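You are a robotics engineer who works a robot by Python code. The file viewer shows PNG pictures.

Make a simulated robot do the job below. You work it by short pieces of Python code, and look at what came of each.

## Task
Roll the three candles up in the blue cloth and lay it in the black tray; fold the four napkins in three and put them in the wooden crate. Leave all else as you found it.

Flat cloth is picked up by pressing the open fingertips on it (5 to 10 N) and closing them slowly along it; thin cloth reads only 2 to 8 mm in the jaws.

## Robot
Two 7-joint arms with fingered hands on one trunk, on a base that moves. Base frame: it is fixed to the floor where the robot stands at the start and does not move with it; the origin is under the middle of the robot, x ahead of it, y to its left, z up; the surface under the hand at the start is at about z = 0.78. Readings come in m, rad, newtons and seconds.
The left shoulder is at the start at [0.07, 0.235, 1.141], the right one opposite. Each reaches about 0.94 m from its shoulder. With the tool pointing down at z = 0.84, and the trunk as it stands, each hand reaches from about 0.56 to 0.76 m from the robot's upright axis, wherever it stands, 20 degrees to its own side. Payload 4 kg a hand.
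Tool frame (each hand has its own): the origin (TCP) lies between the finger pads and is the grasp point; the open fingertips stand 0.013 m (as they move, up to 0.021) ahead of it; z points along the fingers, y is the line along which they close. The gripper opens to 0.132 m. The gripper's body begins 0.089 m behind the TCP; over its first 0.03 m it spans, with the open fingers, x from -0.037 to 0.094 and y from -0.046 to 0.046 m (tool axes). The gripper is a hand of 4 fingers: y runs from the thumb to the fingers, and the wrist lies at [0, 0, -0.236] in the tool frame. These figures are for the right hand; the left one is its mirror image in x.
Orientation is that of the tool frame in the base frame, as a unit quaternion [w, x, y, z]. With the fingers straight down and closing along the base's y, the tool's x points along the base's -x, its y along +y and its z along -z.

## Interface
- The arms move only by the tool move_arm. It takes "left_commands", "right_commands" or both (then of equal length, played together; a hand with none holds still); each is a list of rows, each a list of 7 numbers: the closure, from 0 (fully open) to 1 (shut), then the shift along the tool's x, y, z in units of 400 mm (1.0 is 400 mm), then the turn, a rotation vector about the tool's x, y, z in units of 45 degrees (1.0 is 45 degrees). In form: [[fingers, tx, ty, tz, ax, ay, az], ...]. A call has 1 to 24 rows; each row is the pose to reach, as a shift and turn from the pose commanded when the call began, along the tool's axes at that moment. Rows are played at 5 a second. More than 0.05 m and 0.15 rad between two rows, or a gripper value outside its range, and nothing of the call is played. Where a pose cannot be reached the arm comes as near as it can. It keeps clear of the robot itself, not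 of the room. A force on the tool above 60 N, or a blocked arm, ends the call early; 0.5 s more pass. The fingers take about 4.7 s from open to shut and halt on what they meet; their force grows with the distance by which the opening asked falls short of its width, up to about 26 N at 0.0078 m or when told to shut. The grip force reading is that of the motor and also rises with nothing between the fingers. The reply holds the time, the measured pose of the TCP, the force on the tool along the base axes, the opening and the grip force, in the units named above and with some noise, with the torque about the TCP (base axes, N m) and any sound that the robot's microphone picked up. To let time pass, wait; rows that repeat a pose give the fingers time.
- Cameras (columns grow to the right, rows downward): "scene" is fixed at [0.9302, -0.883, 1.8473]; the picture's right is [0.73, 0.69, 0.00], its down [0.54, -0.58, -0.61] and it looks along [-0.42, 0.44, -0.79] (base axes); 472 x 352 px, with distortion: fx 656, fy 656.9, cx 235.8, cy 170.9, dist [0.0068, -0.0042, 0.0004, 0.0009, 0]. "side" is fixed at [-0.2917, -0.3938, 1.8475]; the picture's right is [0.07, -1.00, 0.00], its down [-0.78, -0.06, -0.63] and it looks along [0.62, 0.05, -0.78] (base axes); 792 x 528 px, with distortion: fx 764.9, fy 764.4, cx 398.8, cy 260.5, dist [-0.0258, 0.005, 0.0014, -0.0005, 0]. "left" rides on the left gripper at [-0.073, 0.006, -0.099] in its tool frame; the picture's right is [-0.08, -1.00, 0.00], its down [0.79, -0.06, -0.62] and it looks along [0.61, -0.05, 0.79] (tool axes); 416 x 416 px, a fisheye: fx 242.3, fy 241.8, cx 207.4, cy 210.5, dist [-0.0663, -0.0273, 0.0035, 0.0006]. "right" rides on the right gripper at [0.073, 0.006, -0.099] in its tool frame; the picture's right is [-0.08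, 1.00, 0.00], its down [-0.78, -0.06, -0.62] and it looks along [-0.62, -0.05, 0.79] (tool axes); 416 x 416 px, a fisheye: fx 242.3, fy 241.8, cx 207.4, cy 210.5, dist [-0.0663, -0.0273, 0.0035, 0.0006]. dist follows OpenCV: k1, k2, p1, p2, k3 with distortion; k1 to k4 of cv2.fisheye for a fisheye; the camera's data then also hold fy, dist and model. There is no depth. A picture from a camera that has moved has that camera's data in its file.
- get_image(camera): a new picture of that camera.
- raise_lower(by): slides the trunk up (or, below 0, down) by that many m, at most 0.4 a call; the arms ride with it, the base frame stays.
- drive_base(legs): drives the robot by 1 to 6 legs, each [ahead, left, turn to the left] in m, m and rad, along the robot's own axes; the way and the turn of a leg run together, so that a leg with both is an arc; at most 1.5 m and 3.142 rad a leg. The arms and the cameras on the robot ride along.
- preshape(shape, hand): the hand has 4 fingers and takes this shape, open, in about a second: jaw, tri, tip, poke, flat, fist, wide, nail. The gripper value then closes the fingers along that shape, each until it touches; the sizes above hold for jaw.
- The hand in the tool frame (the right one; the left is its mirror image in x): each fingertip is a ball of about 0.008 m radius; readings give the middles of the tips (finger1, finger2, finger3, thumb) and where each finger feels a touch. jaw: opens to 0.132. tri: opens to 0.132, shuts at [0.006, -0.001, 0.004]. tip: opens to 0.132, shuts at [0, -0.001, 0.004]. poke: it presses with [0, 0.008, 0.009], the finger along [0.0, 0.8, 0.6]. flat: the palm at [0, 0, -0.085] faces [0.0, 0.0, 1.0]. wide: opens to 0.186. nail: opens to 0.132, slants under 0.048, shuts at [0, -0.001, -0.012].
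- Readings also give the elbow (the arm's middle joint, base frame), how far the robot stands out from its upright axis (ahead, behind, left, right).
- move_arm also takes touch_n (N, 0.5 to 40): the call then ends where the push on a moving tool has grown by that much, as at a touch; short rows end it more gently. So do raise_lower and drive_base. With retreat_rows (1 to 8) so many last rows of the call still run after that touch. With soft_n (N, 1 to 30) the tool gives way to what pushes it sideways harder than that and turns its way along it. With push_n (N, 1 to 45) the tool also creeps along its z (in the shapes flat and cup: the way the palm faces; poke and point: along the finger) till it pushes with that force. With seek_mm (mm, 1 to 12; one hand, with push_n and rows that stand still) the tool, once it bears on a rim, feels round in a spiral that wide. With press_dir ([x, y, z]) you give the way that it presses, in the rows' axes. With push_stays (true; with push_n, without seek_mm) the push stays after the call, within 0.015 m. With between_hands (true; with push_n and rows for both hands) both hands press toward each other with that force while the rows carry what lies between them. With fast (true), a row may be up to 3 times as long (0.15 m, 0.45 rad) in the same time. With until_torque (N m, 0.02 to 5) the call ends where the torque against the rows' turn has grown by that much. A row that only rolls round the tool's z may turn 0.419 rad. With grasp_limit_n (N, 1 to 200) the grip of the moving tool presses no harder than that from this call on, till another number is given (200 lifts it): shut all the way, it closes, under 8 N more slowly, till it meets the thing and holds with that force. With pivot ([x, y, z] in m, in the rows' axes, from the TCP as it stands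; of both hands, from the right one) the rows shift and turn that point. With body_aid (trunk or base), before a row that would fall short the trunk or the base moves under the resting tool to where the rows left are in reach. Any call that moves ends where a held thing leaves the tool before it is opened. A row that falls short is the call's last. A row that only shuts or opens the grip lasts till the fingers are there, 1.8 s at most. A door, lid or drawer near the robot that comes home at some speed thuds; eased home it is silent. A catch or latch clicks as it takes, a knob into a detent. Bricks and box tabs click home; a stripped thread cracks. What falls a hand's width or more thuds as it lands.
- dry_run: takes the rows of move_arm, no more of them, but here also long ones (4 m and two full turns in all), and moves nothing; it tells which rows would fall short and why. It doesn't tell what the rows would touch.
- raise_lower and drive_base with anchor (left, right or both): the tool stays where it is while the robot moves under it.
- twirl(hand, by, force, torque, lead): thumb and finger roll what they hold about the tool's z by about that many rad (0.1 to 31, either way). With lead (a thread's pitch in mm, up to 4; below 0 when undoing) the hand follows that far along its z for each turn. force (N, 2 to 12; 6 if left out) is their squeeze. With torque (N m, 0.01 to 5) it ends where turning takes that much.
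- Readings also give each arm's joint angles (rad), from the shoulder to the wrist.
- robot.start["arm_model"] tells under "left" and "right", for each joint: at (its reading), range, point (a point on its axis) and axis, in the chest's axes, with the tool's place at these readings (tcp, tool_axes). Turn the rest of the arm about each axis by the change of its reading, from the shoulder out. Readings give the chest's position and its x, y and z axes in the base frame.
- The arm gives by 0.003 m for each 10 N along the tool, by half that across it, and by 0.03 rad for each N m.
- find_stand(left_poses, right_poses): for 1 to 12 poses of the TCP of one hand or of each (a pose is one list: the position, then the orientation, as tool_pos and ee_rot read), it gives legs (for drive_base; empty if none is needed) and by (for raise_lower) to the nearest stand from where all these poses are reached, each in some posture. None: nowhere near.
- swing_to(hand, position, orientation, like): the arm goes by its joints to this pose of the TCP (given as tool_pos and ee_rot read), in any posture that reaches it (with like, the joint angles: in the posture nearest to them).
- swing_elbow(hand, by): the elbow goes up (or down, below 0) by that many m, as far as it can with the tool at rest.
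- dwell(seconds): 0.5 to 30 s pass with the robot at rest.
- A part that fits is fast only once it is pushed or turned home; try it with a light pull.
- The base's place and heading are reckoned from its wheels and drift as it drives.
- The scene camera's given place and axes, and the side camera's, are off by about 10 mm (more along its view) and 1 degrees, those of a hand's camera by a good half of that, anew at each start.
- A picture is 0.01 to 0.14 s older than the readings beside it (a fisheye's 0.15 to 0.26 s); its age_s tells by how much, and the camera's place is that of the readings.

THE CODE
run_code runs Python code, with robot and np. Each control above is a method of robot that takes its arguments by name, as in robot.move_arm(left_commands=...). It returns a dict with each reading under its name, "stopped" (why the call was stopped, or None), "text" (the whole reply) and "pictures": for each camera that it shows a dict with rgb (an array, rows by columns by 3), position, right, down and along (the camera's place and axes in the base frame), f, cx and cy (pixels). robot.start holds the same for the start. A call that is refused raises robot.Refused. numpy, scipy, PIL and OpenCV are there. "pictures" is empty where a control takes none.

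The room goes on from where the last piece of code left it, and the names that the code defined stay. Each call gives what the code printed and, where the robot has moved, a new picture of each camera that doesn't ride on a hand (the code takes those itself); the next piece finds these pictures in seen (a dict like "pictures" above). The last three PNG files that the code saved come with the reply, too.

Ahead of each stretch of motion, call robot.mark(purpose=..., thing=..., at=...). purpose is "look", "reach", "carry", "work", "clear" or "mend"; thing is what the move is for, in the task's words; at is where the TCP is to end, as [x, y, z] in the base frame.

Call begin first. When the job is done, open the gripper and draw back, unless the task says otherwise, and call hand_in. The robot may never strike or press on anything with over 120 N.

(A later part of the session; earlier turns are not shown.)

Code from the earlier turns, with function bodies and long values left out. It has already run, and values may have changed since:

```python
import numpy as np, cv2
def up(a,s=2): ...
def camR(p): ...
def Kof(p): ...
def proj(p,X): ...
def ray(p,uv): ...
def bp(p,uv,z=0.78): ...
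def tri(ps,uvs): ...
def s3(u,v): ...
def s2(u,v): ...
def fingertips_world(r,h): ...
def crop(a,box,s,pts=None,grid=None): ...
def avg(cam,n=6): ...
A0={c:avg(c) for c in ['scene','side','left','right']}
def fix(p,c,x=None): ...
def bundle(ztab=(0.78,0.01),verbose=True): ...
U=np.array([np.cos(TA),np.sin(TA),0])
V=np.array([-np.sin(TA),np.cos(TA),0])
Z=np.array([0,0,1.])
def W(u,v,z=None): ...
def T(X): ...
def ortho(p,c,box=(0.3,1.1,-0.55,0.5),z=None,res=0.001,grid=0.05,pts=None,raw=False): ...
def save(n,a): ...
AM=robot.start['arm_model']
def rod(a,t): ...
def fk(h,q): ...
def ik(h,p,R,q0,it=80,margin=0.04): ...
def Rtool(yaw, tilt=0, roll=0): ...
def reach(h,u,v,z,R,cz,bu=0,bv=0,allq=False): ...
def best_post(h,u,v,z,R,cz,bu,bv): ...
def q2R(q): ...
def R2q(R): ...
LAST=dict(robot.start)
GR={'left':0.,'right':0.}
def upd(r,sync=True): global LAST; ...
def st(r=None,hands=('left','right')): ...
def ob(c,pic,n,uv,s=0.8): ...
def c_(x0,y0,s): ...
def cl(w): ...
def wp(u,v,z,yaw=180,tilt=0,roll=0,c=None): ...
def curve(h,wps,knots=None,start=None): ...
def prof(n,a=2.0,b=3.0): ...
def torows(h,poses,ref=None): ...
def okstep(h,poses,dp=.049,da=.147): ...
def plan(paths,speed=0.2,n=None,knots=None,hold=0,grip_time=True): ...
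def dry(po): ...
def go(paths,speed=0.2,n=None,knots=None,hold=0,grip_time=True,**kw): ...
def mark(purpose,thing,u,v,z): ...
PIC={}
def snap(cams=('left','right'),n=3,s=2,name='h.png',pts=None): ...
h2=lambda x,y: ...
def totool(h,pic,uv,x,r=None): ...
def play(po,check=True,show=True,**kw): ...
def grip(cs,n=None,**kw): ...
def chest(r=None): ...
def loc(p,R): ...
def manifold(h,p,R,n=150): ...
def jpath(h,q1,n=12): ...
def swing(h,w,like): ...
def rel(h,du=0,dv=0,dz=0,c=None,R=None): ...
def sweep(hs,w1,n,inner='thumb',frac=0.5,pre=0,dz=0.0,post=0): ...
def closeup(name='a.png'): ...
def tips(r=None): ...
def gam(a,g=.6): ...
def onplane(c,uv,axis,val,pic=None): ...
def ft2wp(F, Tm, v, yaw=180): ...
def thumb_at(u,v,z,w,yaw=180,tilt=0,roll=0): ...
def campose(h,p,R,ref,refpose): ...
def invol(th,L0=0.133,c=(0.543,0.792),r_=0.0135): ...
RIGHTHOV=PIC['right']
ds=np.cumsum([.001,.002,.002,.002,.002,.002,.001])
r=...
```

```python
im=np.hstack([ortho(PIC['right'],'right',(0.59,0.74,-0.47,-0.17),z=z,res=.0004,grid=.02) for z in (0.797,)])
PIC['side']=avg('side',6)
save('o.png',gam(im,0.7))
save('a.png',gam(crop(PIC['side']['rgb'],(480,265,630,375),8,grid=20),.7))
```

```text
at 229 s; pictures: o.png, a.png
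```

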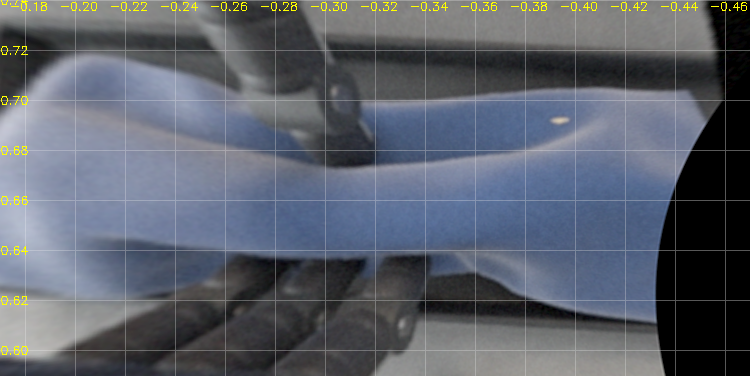

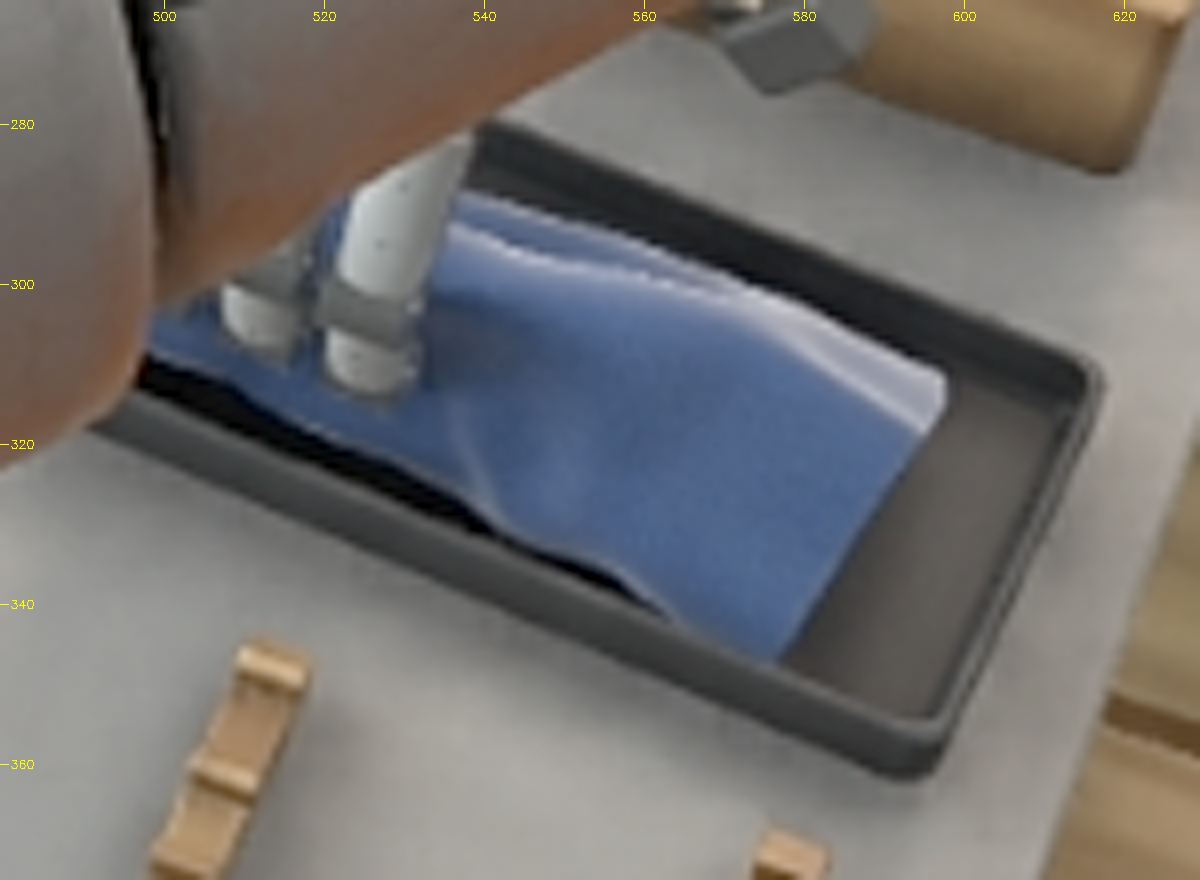

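```python
GR['right']=cl(.024)
mark('clear','blue cloth roll',0.60,-0.20,0.93)
po={'right':[rel('right',du=-.002,c=cl(.028)),rel('right',du=-.004,dz=.001,c=cl(.034)),rel('right',du=-.005,dz=.003,c=cl(.040)),rel('right',du=-.005,dz=.008,c=cl(.0455))]}
r=play(po,show=False)
r=go({'right':[wp(0.652,-0.318,0.87,177,-3,c=cl(.0455)),wp(0.62,-0.26,0.92,165,0),wp(0.56,-0.16,0.94,140,0)]},speed=.18)
PIC['scene']=avg('scene',6); PIC['side']=avg('side',6)
save('s.png',crop(PIC['scene']['rgb'],(70,200,300,352),6,grid=20))
snap(n=4)
```

```text
rows 10
t 232.5 stopped None {}
  right T [0.5593, -0.1603, 0.9389] y [-0.77, 0.64, -0.0] z [0.01, -0.0, -1.0] F [0.1, 0.3, -0.2] w 0.045 gf 0.0 elb [0.53, -0.43, 1.34] q [1.64, 0.5, -1.92, 2.07, -1.26, -0.11, 0.67]
at 232 s; pictures: scene, side, s.png, h.png
```

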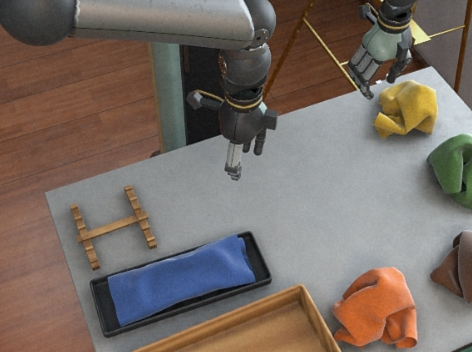

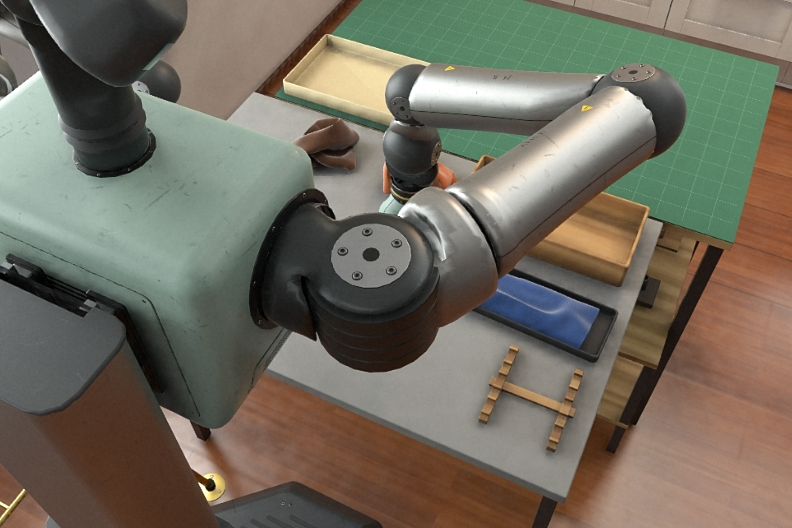

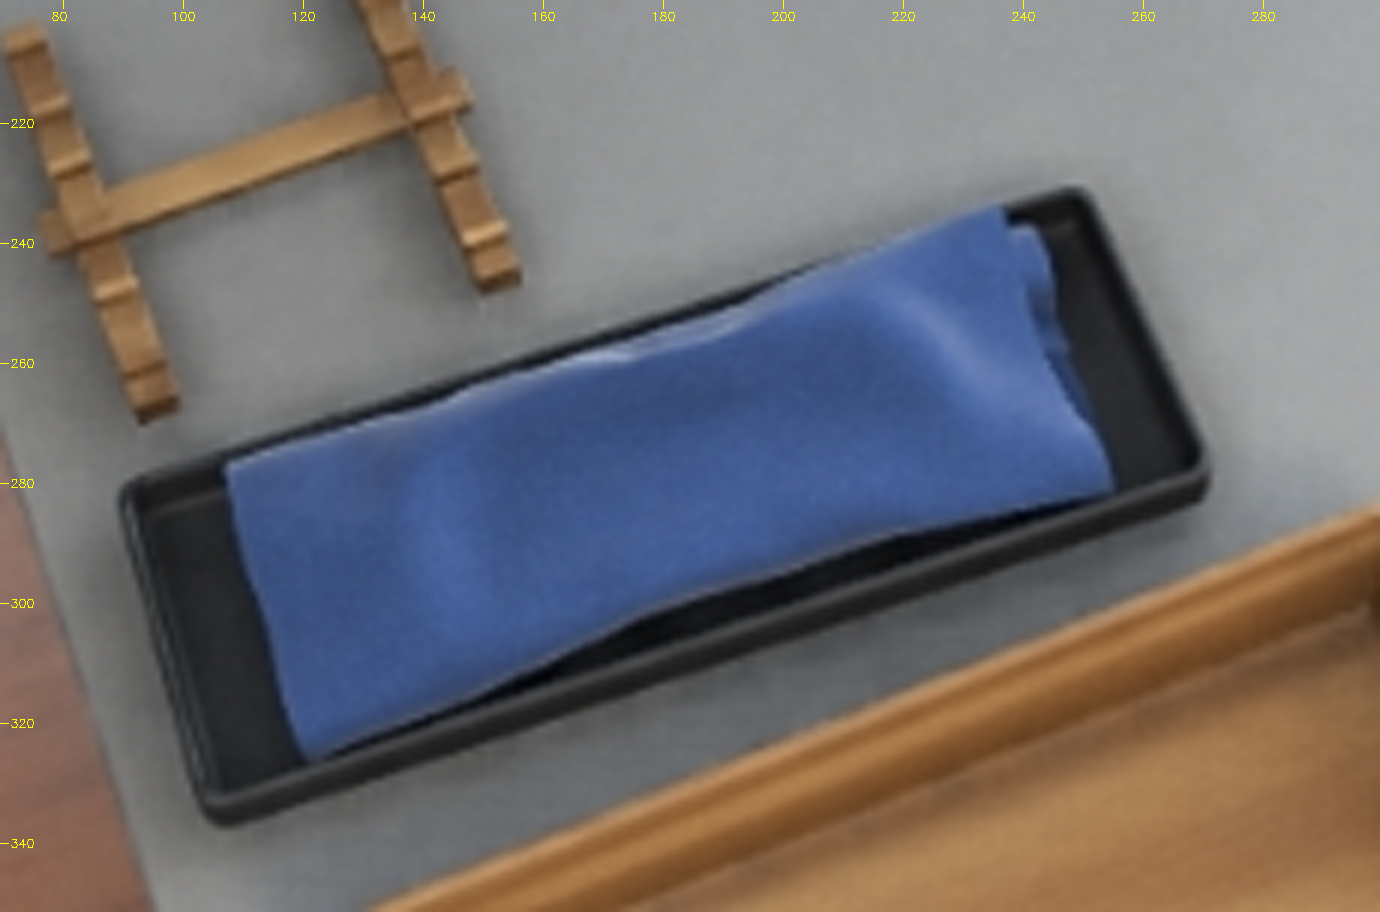

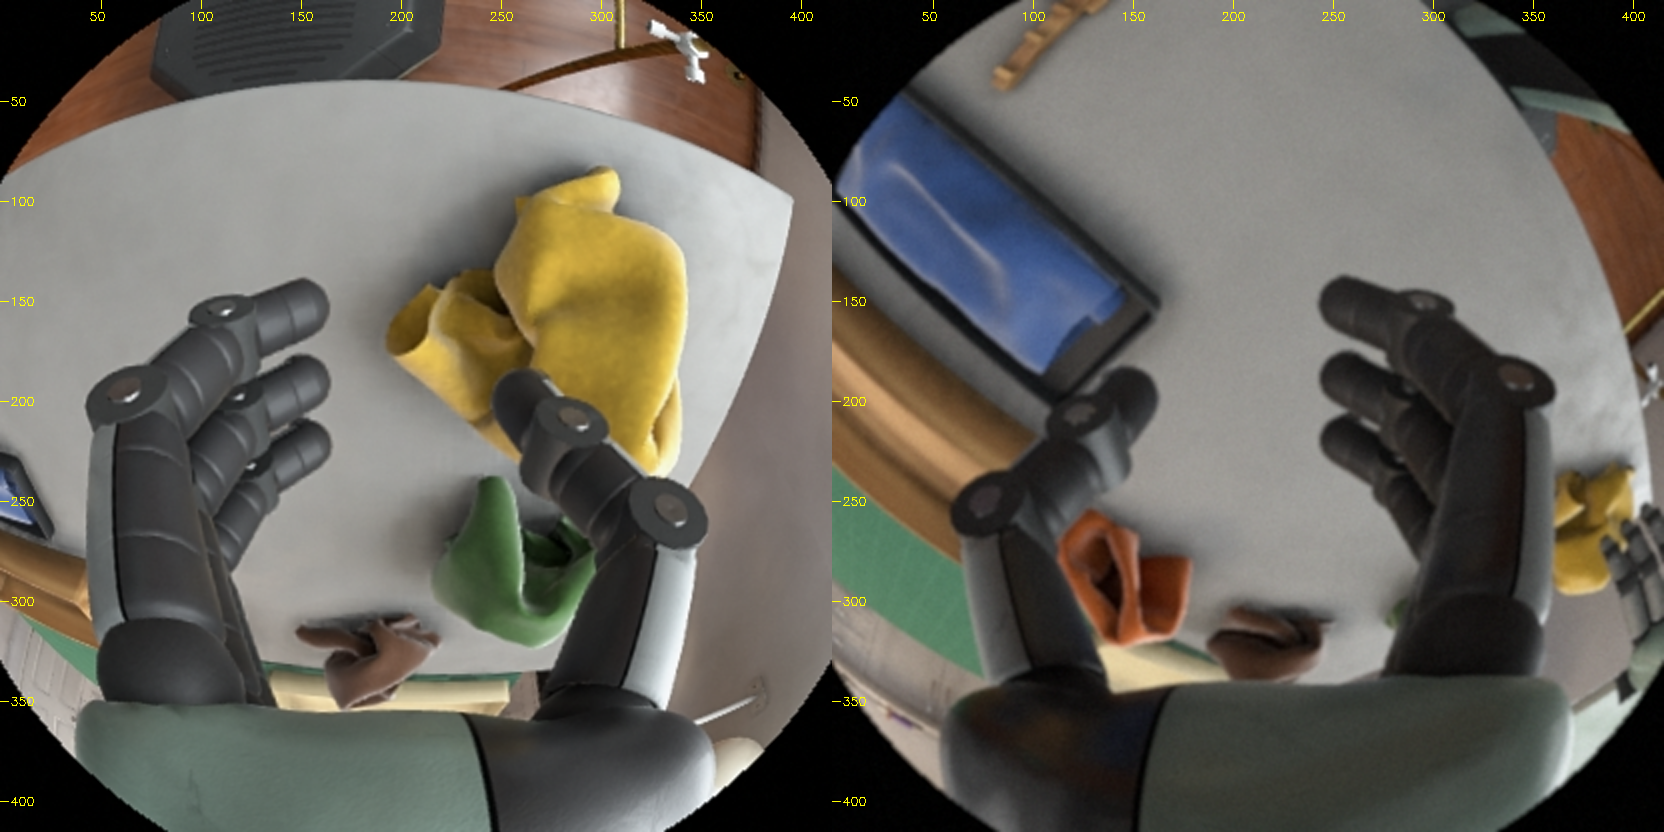

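```python
save('a.png',np.hstack([gam(crop(PIC['side']['rgb'],(470,255,630,375),6,grid=20),.7),gam(crop(PIC['right']['rgb'],(0,50,180,230),4,grid=20),.7)]))
L=avg('left',8); PIC['left']=L
save('b.png',np.hstack([gam(crop(L['rgb'],(180,70,360,250),5,grid=20),.8),gam(crop(RIGHTHOV['rgb'],(190,280,300,360),7,grid=20),.7)[:560].repeat(1,0)] ) if False else gam(crop(L['rgb'],(180,70,360,250),6,grid=20),.8))
save('c.png',np.hstack([gam(crop(RIGHTHOV['rgb'],(190,275,300,355),8,grid=20),.7),gam(crop(A0['side']['rgb'],(190,190,300,270),8,grid=20),.8)]))
print(proj(fix(A0['side'],'side'),np.array([W(.46,.28,.8)])))
```

```text
[[164.11097228 261.72116919]]
at 232 s; pictures: a.png, b.png, c.png
```

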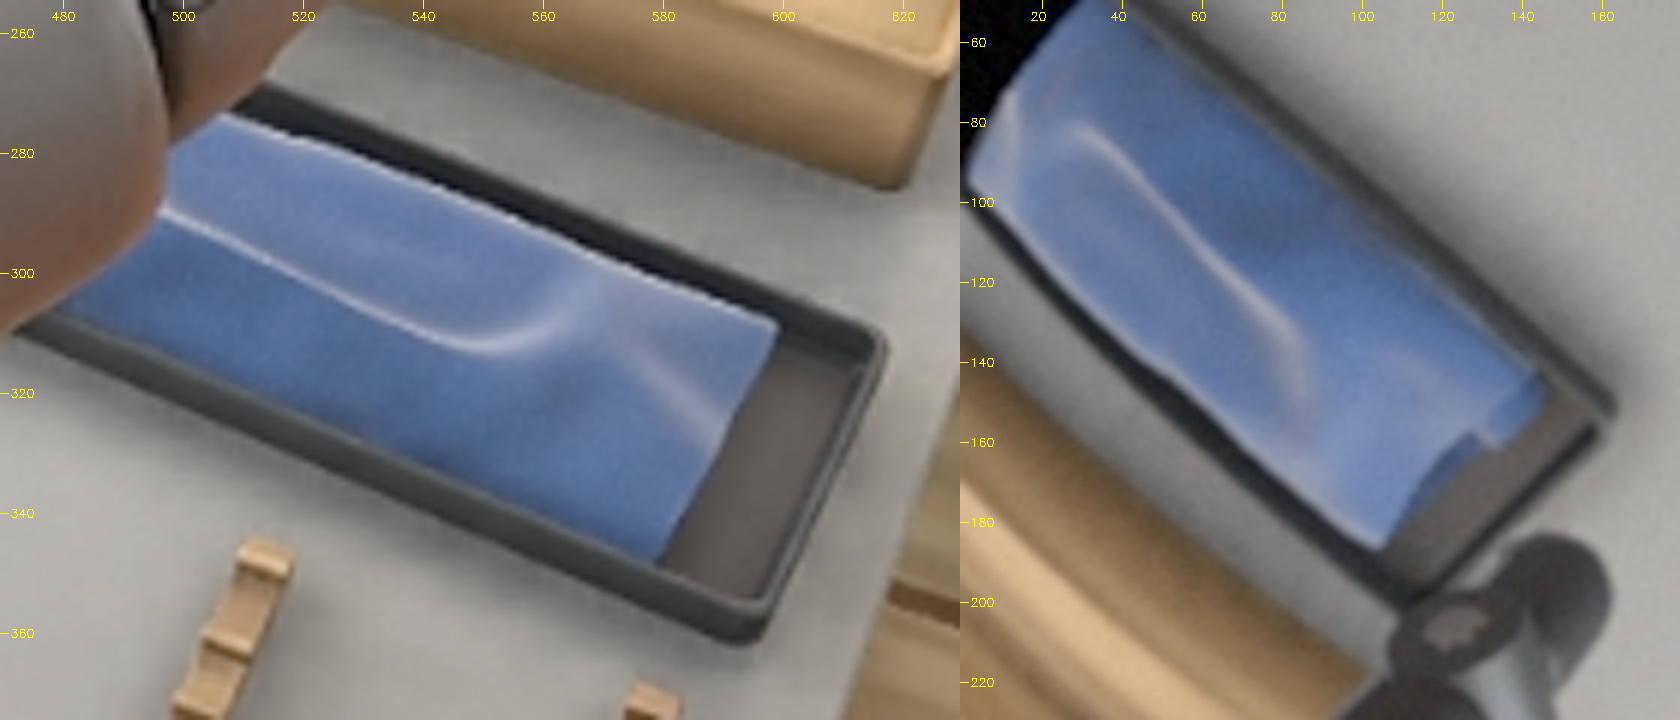

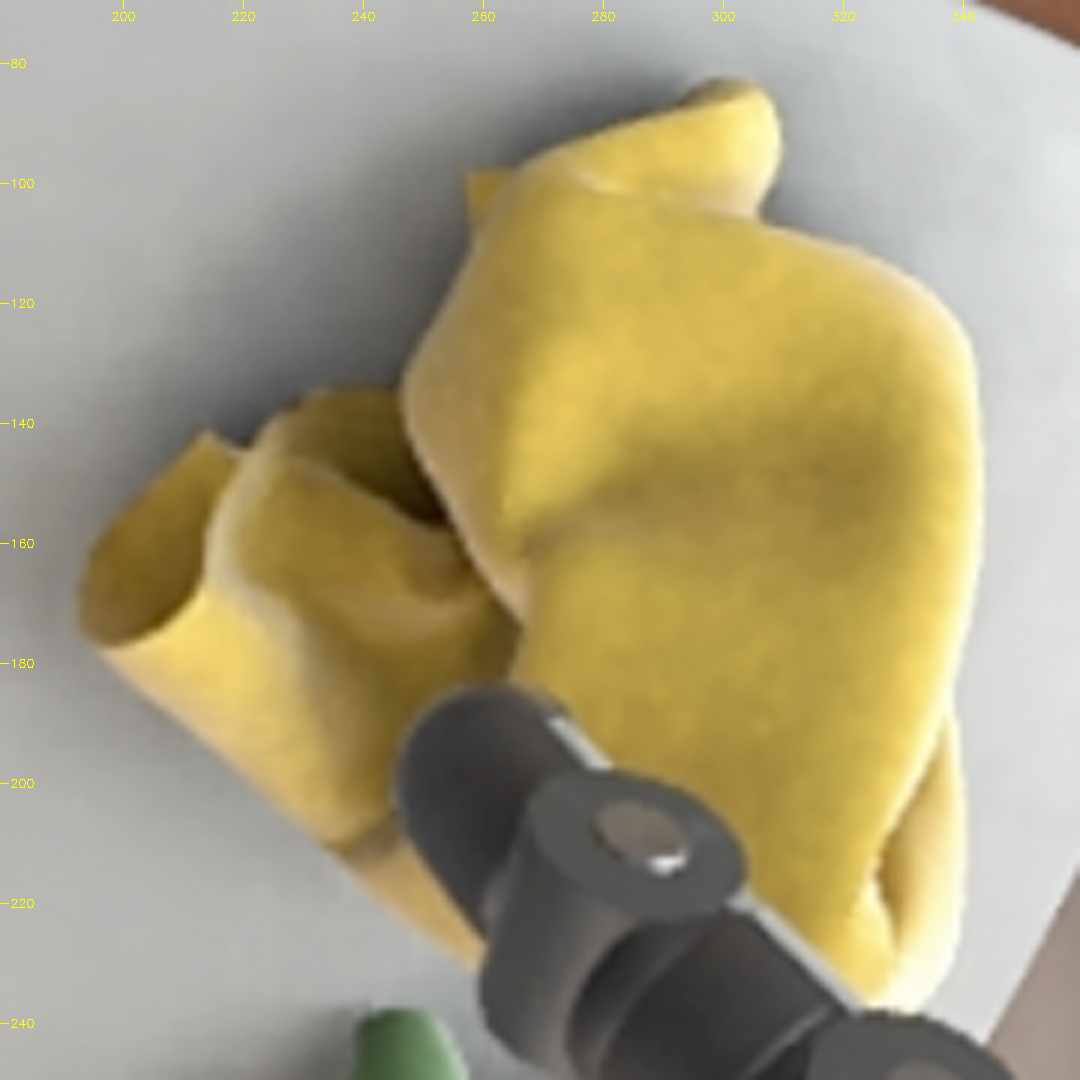

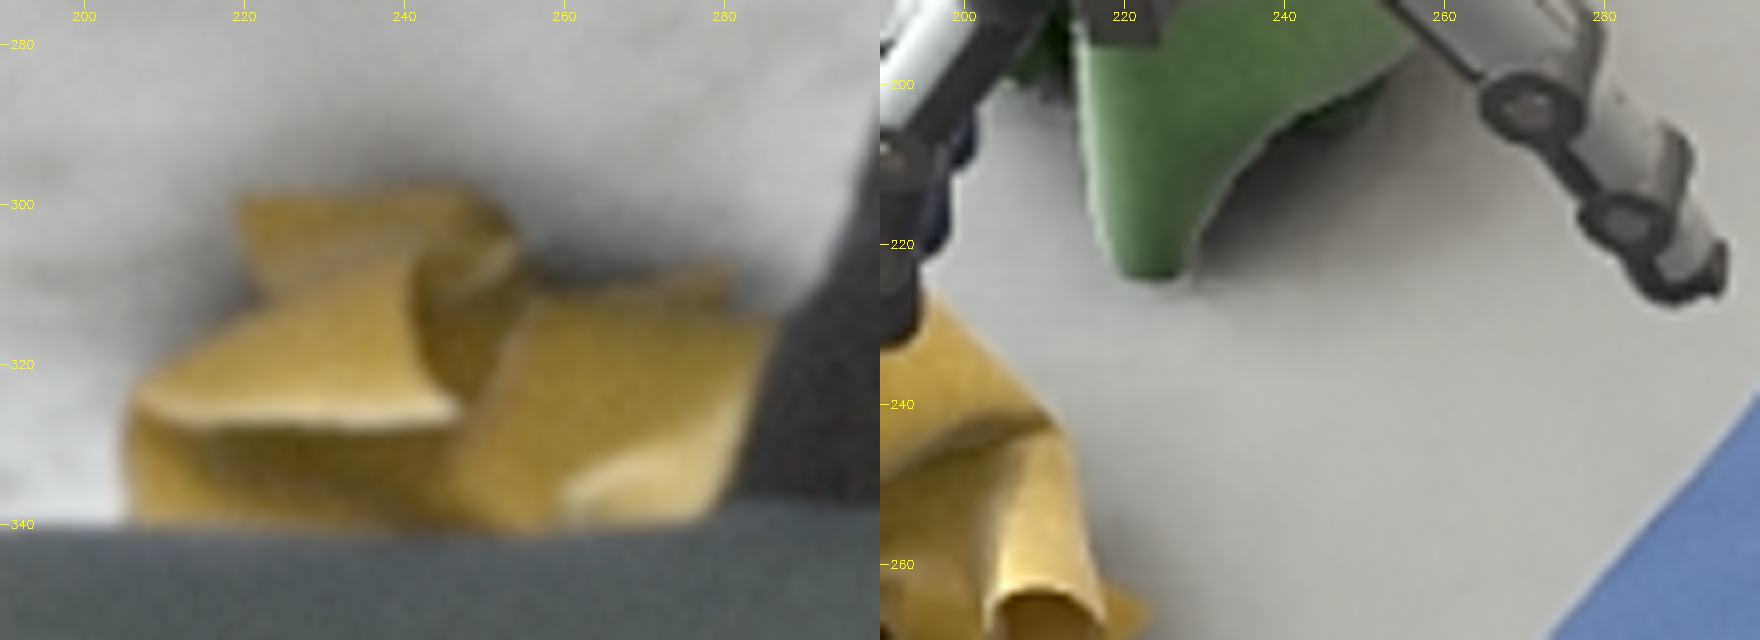

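```python
def tri2(obs):
    # obs: list of (pic,cam,(x,y)); returns table-frame point and miss distances
    A=np.zeros((3,3)); b=np.zeros(3); L=[]
    for p,c,uv in obs:
        q=fix(p,c); o=np.asarray(q['position']); d=ray(q,np.array([uv],float))[0]; d=d/np.linalg.norm(d)
        M=np.eye(3)-np.outer(d,d); A+=M; b+=M@o; L.append((o,M))
    X=np.linalg.solve(A,b)
    return T(X).round(4),[round(float(np.linalg.norm(M@(X-o))),4) for o,M in L]
S=PIC['scene']; Lp=PIC['left']
print('rim top',tri2([(S,'scene',(379,112)),(Lp,'left',(203,176.5)),(RIGHTHOV,'right',(247,326)),(A0['side'],'side',(210,263))]))
print('cone apex',tri2([(S,'scene',(404,132)),(Lp,'left',(238,209)),(RIGHTHOV,'right',(208,324)),(A0['side'],'side',(210,242))]))
print('C1',tri2([(S,'scene',(383,138)),(RIGHTHOV,'right',(219,299.5)),(A0['side'],'side',(223,265))]))
print('C2',tri2([(S,'scene',(377.5,103.5)),(Lp,'left',(257,98)),(RIGHTHOV,'right',(281,307))]))
print('kink',onplane('left',np.array([[214,141.]]),'z',.782).round(3))
```

```text
rim top (array([0.4774, 0.1885, 0.8303]), [0.003, 0.0016, 0.0028, 0.0027])
cone apex (array([0.5289, 0.2275, 0.8061]), [0.0028, 0.003, 0.0036, 0.0022])
C1 (array([0.5113, 0.1906, 0.7848]), [0.0016, 0.0028, 0.0016])
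C2 (array([0.4165, 0.2334, 0.7825]), [0.0011, 0.0035, 0.0036])
kink [[0.462 0.197 0.782]]
at 232 s; pictures: none, as the robot has not moved
```

```python
mark('reach','yellow napkin',0.490,0.198,0.815)
r=go({'left':[wp(0.482,0.195,0.862,300,0,c=cl(.040)),wp(0.490,0.198,0.815,305,0,c=cl(.038))]},speed=.1)
snap(('left',),n=2,name='a.png')
r=play({'left':[rel('left',c=cl(w)) for w in (.032,.026,.02,.014,.008,.002,0,0)]},grasp_limit_n=7)
snap(('left',),n=2,name='b.png')
```

```text
rows 14
t 235.8 stopped None {}
  left T [0.49, 0.1982, 0.8119] y [0.57, -0.82, 0.0] z [-0.0, -0.0, -1.0] F [-0.4, 0.3, -0.4] w 0.0375 gf 0.0 elb [0.44, 0.44, 1.27] q [1.41, 0.89, -2.14, 2.11, -1.0, -0.42, 1.73]
rows 8
t 239.7 stopped None {}
  left T [0.49, 0.1981, 0.8121] y [0.57, -0.82, 0.0] z [-0.0, -0.0, -1.0] F [-0.3, 0.3, -0.4] w 0.0065 gf 6.7 elb [0.44, 0.44, 1.27] q [1.41, 0.89, -2.14, 2.12, -1.0, -0.43, 1.73]
at 240 s; pictures: scene, side, a.png, b.png
```

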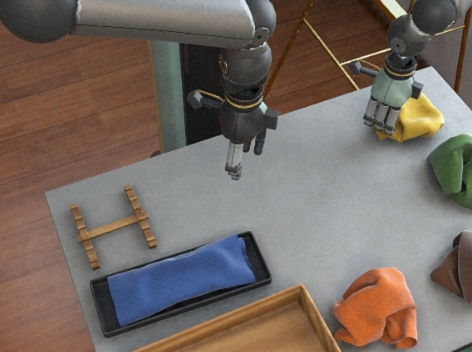

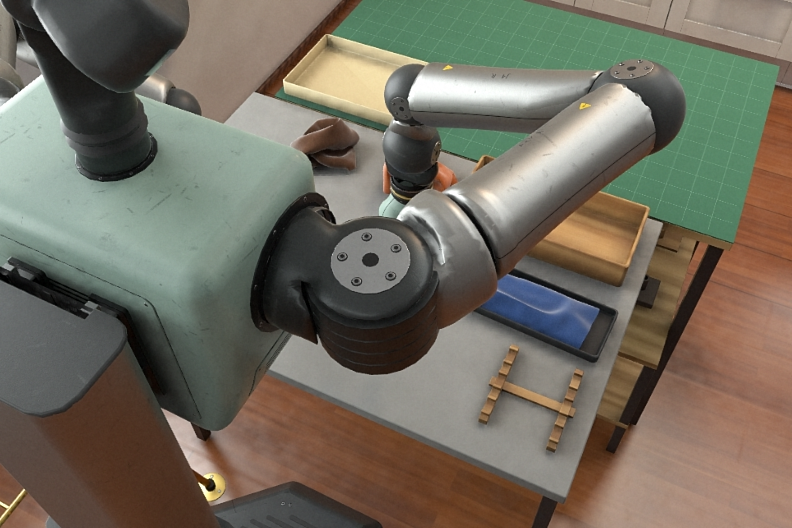

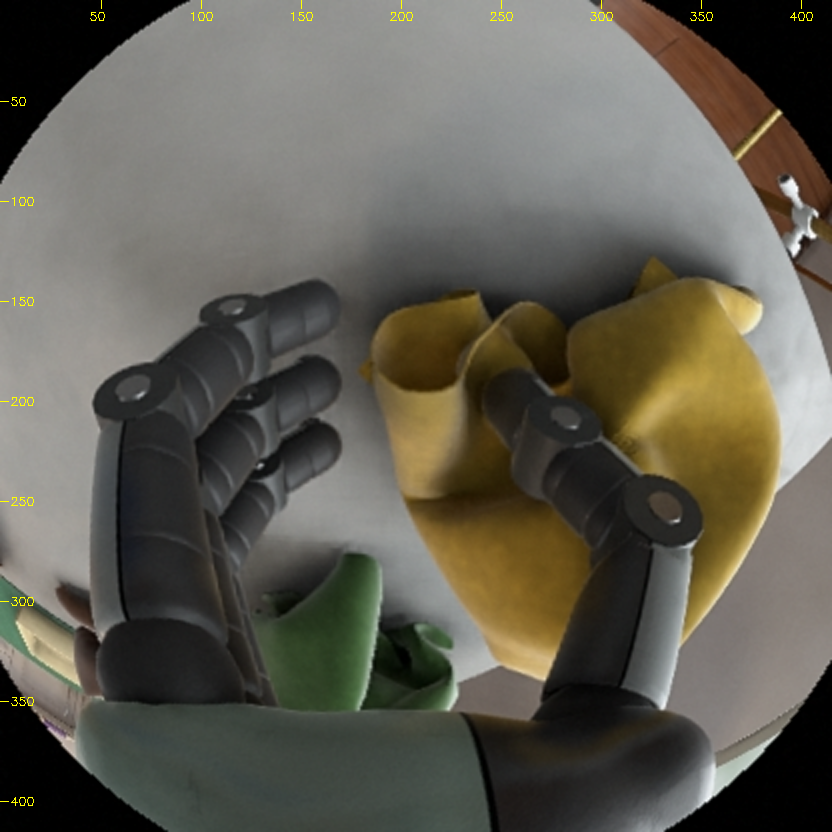

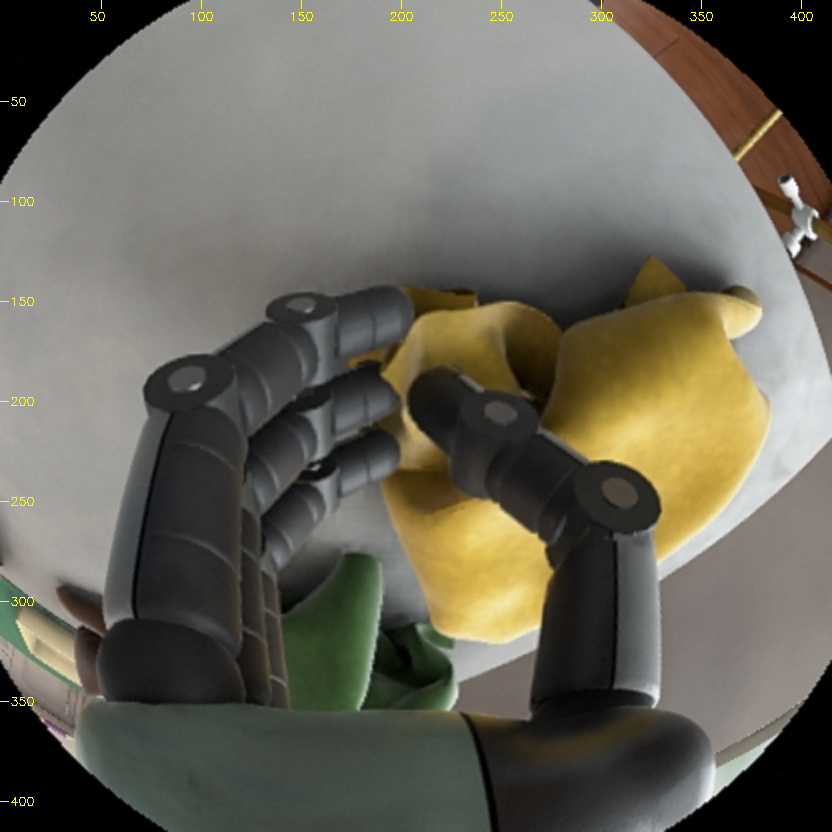

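```python
mark('work','yellow napkin',0.60,0.07,1.10)
r=go({'left':[wp(0.50,0.18,0.92,300),wp(0.55,0.12,1.04,285),wp(0.60,0.07,1.10,270)]},speed=.22)
PIC['scene']=avg('scene',4)
snap(n=3)
save('s.png',crop(PIC['scene']['rgb'],(260,20,472,260),5,grid=20))
```

```text
rows 10
t 242.4 stopped None {}
  left T [0.5985, 0.0704, 1.098] y [-0.0, -1.0, 0.0] z [0.0, -0.0, -1.0] F [-0.3, 0.2, -0.8] w 0.0 gf 7.2 elb [0.49, 0.33, 1.48] q [2.12, 0.51, -1.97, 2.06, -1.24, 0.36, 1.51]
at 246 s; pictures: scene, side, h.png, s.png
```

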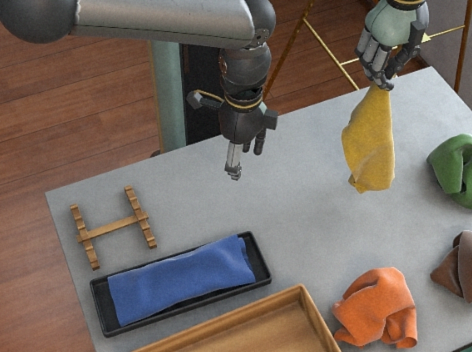

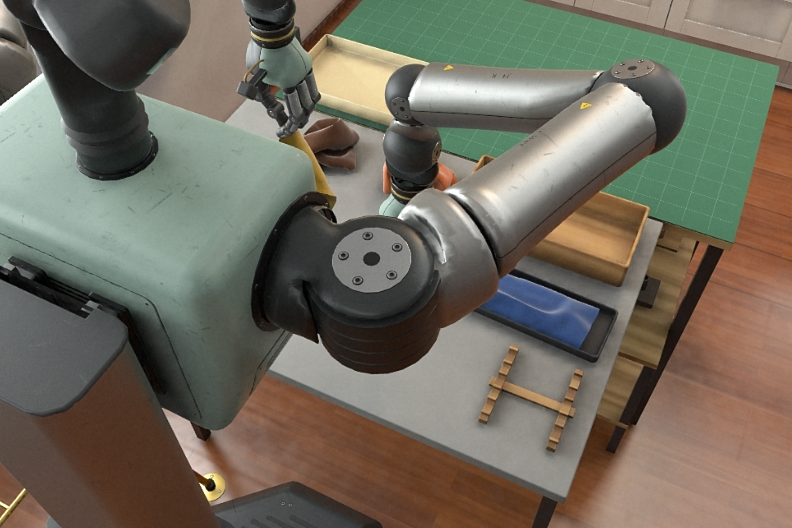

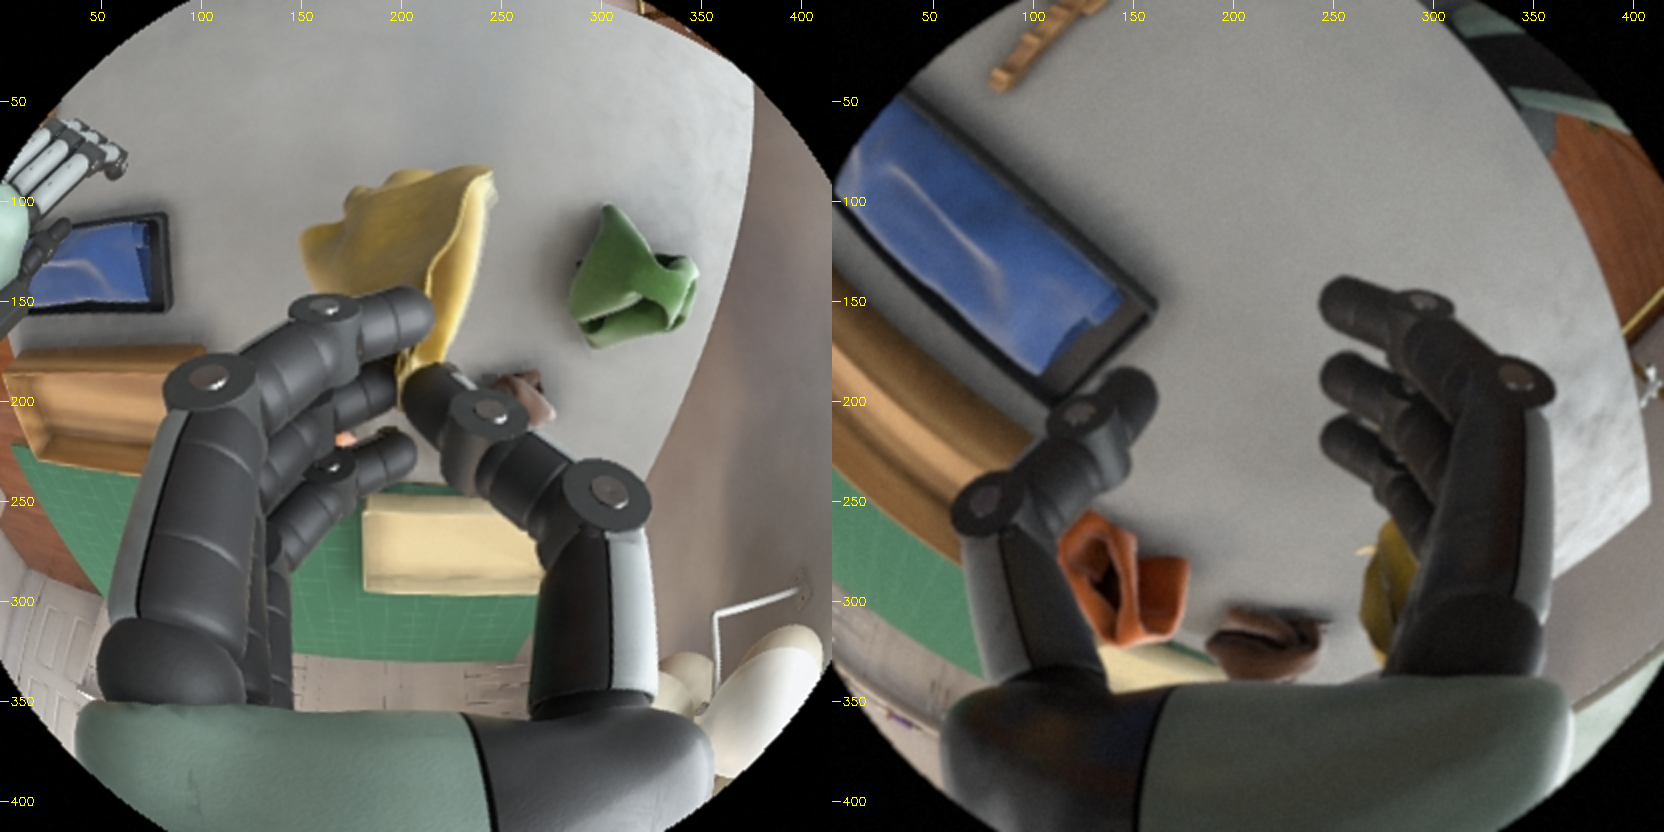

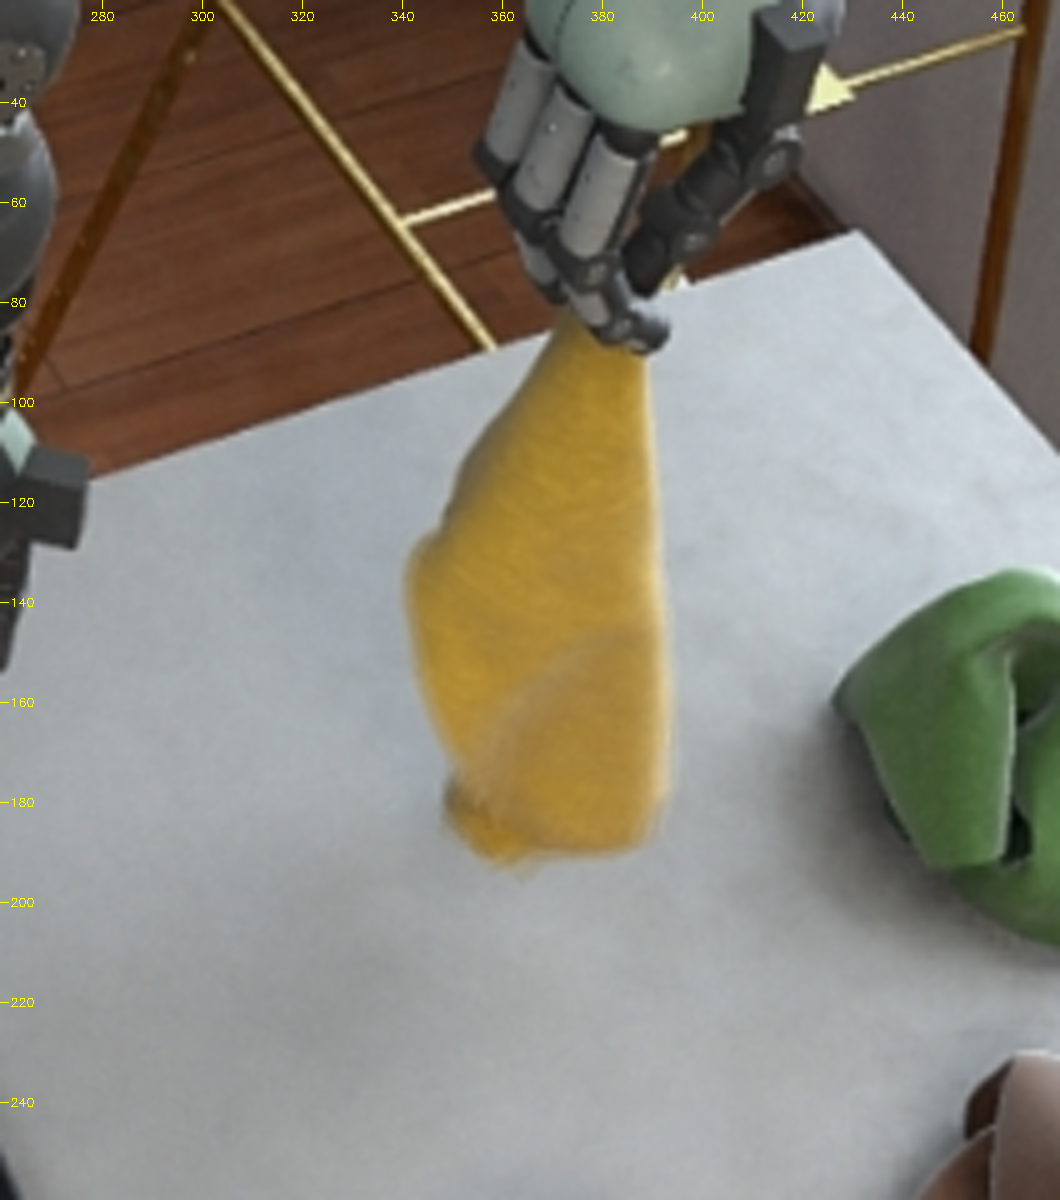

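```python
def shot(cams=('scene','side','left','right'),n=2):
    for c in cams: PIC[c]=avg(c,n)
shot(n=2)
save('a.png',np.hstack([gam(crop(PIC['scene']['rgb'],(320,60,420,210),6,grid=20),.8),gam(crop(PIC['left']['rgb'],(130,65,280,215),6,grid=20),.8)]))
save('b.png',np.hstack([gam(crop(PIC['right']['rgb'],(240,240,340,340),7,grid=20),.6),gam(crop(PIC['side']['rgb'],(260,115,360,215),7,grid=20),.8)]))
```

```text
at 246 s; pictures: a.png, b.png
```

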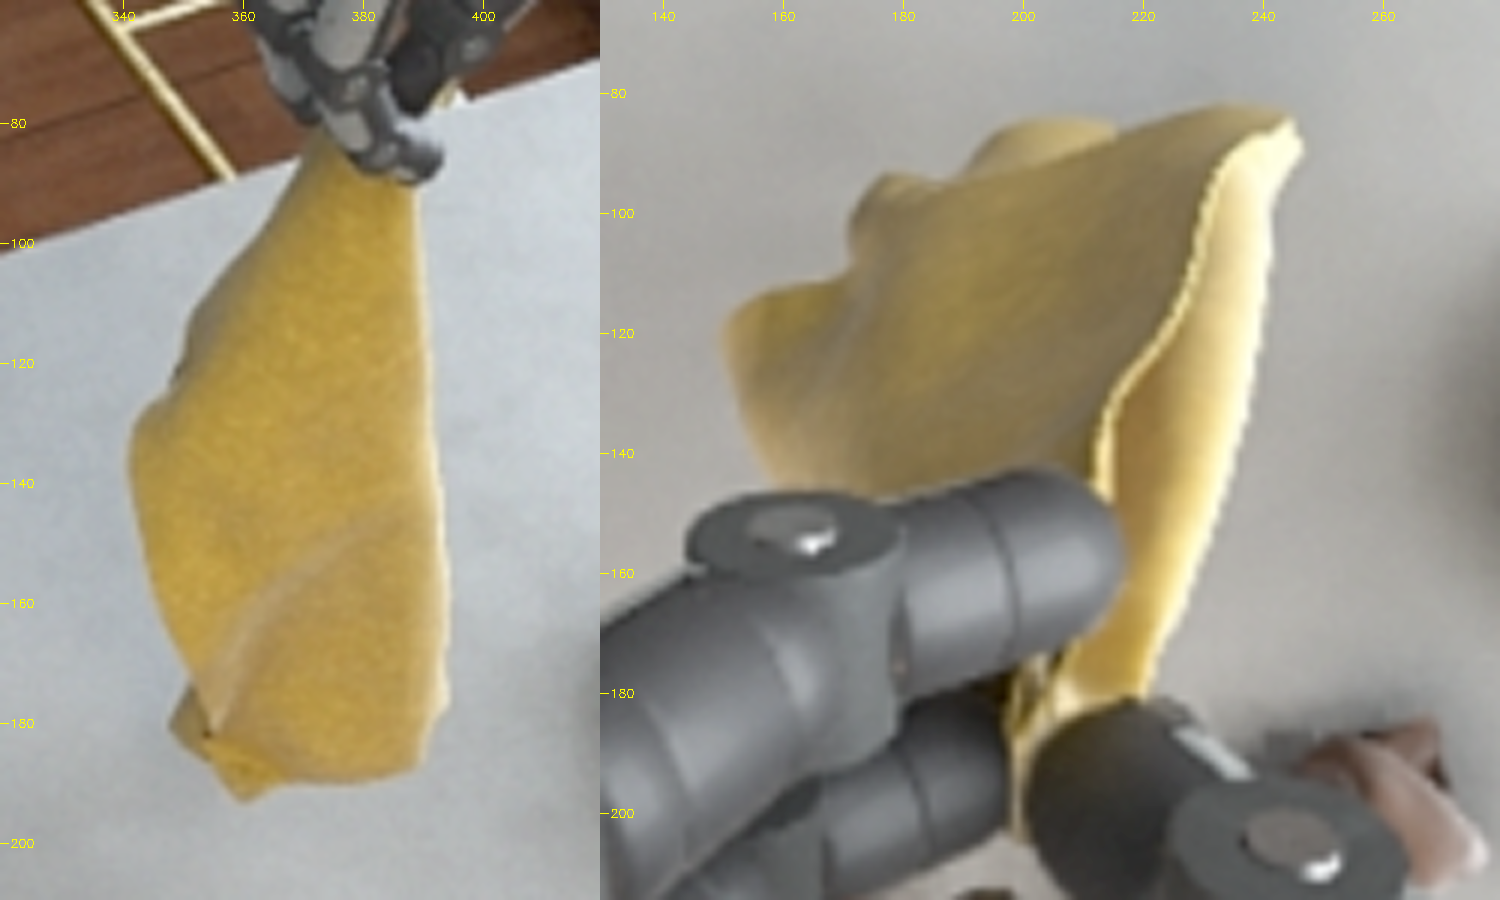

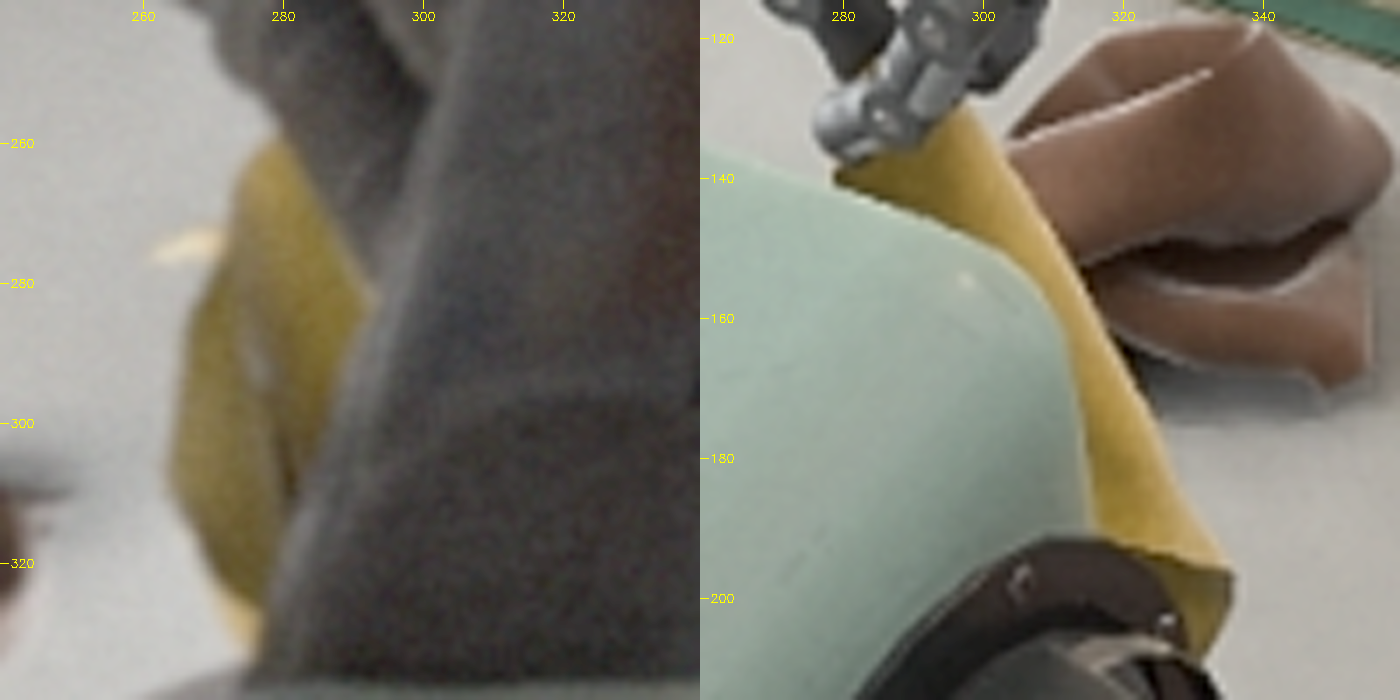

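```python
S=PIC['scene']; Lp=PIC['left']; Rp=PIC['right']; Sd=PIC['side']
print('spike',tri2([(S,'scene',(360,193)),(Rp,'right',(261,277))]))
print('side elbow',tri2([(S,'scene',(355,182)),(Sd,'side',(335.5,196))]),tri2([(S,'scene',(342,133)),(Lp,'left',(151,120))]))
for uv in [(394,175),(390,187),(348,180),(360,193),(342,133)]:
    print(uv,[onplane('scene',np.array([uv],float),'u',u).round(3).tolist() for u in (.56,.6,.64)])
for uv in [(245,87),(151,120),(175,95),(200,85)]:
    print(uv,[onplane('left',np.array([uv],float),'z',z).round(3).tolist() for z in (.85,.92,1.0)])
```

```text
spike (array([0.648 , 0.044 , 0.8444]), [0.0005, 0.0005])
side elbow (array([0.6531, 0.0257, 0.9016]), [0.0057, 0.0057]) (array([0.5954, 0.0134, 0.9746]), [0.0001, 0.0001])
(394, 175) [[[0.56, 0.205, 0.709]], [[0.6, 0.163, 0.78]], [[0.64, 0.121, 0.852]]]
(390, 187) [[[0.56, 0.206, 0.664]], [[0.6, 0.164, 0.738]], [[0.64, 0.122, 0.812]]]
(348, 180) [[[0.56, 0.083, 0.755]], [[0.6, 0.049, 0.823]], [[0.64, 0.015, 0.891]]]
(360, 193) [[[0.56, 0.125, 0.685]], [[0.6, 0.088, 0.758]], [[0.64, 0.052, 0.83]]]
(342, 133) [[[0.56, 0.041, 0.923]], [[0.6, 0.01, 0.981]], [[0.64, -0.022, 1.039]]]
(245, 87) [[[0.571, 0.121, 0.85]], [[0.562, 0.11, 0.92]], [[0.551, 0.097, 1.0]]]
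(151, 120) [[[0.635, -0.015, 0.85]], [[0.613, 0.001, 0.92]], [[0.587, 0.019, 1.0]]]
(175, 95) [[[0.593, 0.021, 0.85]], [[0.579, 0.03, 0.92]], [[0.563, 0.04, 1.0]]]
(200, 85) [[[0.575, 0.056, 0.85]], [[0.565, 0.058, 0.92]], [[0.553, 0.06, 1.0]]]
at 246 s; pictures: none, as the robot has not moved
```

```python
def Rzy(z,y):
    # tool axes given in the table frame
    z=np.array(z,float); z/=np.linalg.norm(z); y=np.array(y,float); y-=z*(y@z); y/=np.linalg.norm(y)
    B=np.array([U,V,Z]).T
    return B@np.array([np.cross(y,z),y,z]).T
def track(h,poses,q0=None,show=True):
    q=np.array(LAST[h+'_joint angles']) if q0 is None else q0; lo,hi=np.array(AM[h]['range']).T; c,A=chest(); worst=0; mm=9
    for w in poses:
        q,e=ik(h,*loc(*w[:2]),q); worst=max(worst,e); mm=min(mm,(q-lo).min(),(hi-q).min())
    if show: print(h,'err',round(worst,4),'margin',round(mm,2),'q',q.round(2),'elb',T(c+A@fk(h,q)[2][3]).round(2))
    return q,worst
def tryto(h,wps,n=20):
    f,L,dc=curve(h,wps); po=[f(t) for t in np.linspace(0,1,n+1)[1:]]
    q,e=track(h,po)
    r=robot.dry_run(**{h+'_commands':torows(h,po)}); print('   dry:',r['text'][:400].replace('\n',' | '))
for roll in (-45,-70,-90):
    print('right roll',roll); tryto('right',[wp(.56,-.05,.97,180,0,roll)])
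for roll in (45,70,90):
    print('left roll',roll); tryto('left',[wp(.56,.12,.97,180,0,roll)])
print(T(Rtool(180,0,-90).T).round(2))
```

```text
right roll -45
right err 0.0 margin 0.25 q [ 1.44  0.84 -1.88  2.11 -0.52  0.03 -0.43] elb [ 0.46 -0.52  1.29]
   dry: every row is in reach | right fingertips at the last pose, as now bent (base frame): [[0.466, -0.257, 0.949], [0.473, -0.242, 0.965], [0.478, -0.226, 0.981], [0.53, -0.266, 0.966]]
right roll -70
right err 0.0 margin 0.27 q [ 1.19  0.95 -1.9   1.97 -0.09  0.37 -0.68] elb [ 0.42 -0.55  1.24]
   dry: every row is in reach | right fingertips at the last pose, as now bent (base frame): [[0.47, -0.248, 0.945], [0.474, -0.241, 0.967], [0.476, -0.233, 0.988], [0.531, -0.265, 0.967]]
right roll -90
right err 0.0 margin 0.28 q [ 0.97  0.88 -1.88  1.76  0.26  0.7  -0.68] elb [ 0.41 -0.53  1.18]
   dry: every row is in reach | right fingertips at the last pose, as now bent (base frame): [[0.473, -0.24, 0.946], [0.474, -0.24, 0.969], [0.473, -0.24, 0.992], [0.531, -0.265, 0.969]]
left roll 45
left err 0.0 margin 0.2 q [ 1.76  1.2  -2.26  2.08 -0.5   0.36 -0.7 ] elb [0.36 0.5  1.34]
   dry: every row is in reach | left fingertips at the last pose, as now bent (base frame): [[0.565, -0.084, 0.948], [0.552, -0.098, 0.963], [0.553, -0.114, 0.981], [0.57, -0.102, 0.966]]
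left roll 70
left err 0.0 margin 0.15 q [ 1.51  1.22 -2.29  1.87 -0.04  0.76 -0.75] elb [0.35 0.51 1.3 ]
   dry: every row is in reach | left fingertips at the last pose, as now bent (base frame): [[0.562, -0.093, 0.944], [0.551, -0.099, 0.965], [0.556, -0.107, 0.988], [0.57, -0.102, 0.967]]
left roll 90
left err 0.0 margin 0.11 q [ 1.16  1.09 -2.2   1.62  0.57  1.05 -0.48] elb [0.37 0.48 1.24]
   dry: every row is in reach | left fingertips at the last pose, as now bent (base frame): [[0.559, -0.1, 0.944], [0.551, -0.099, 0.967], [0.559, -0.1, 0.99], [0.57, -0.102, 0.967]]
[[-0. -0. -1.]
 [-1.  0.  0.]
 [ 0.  1. -0.]]
at 246 s; pictures: scene, side
```

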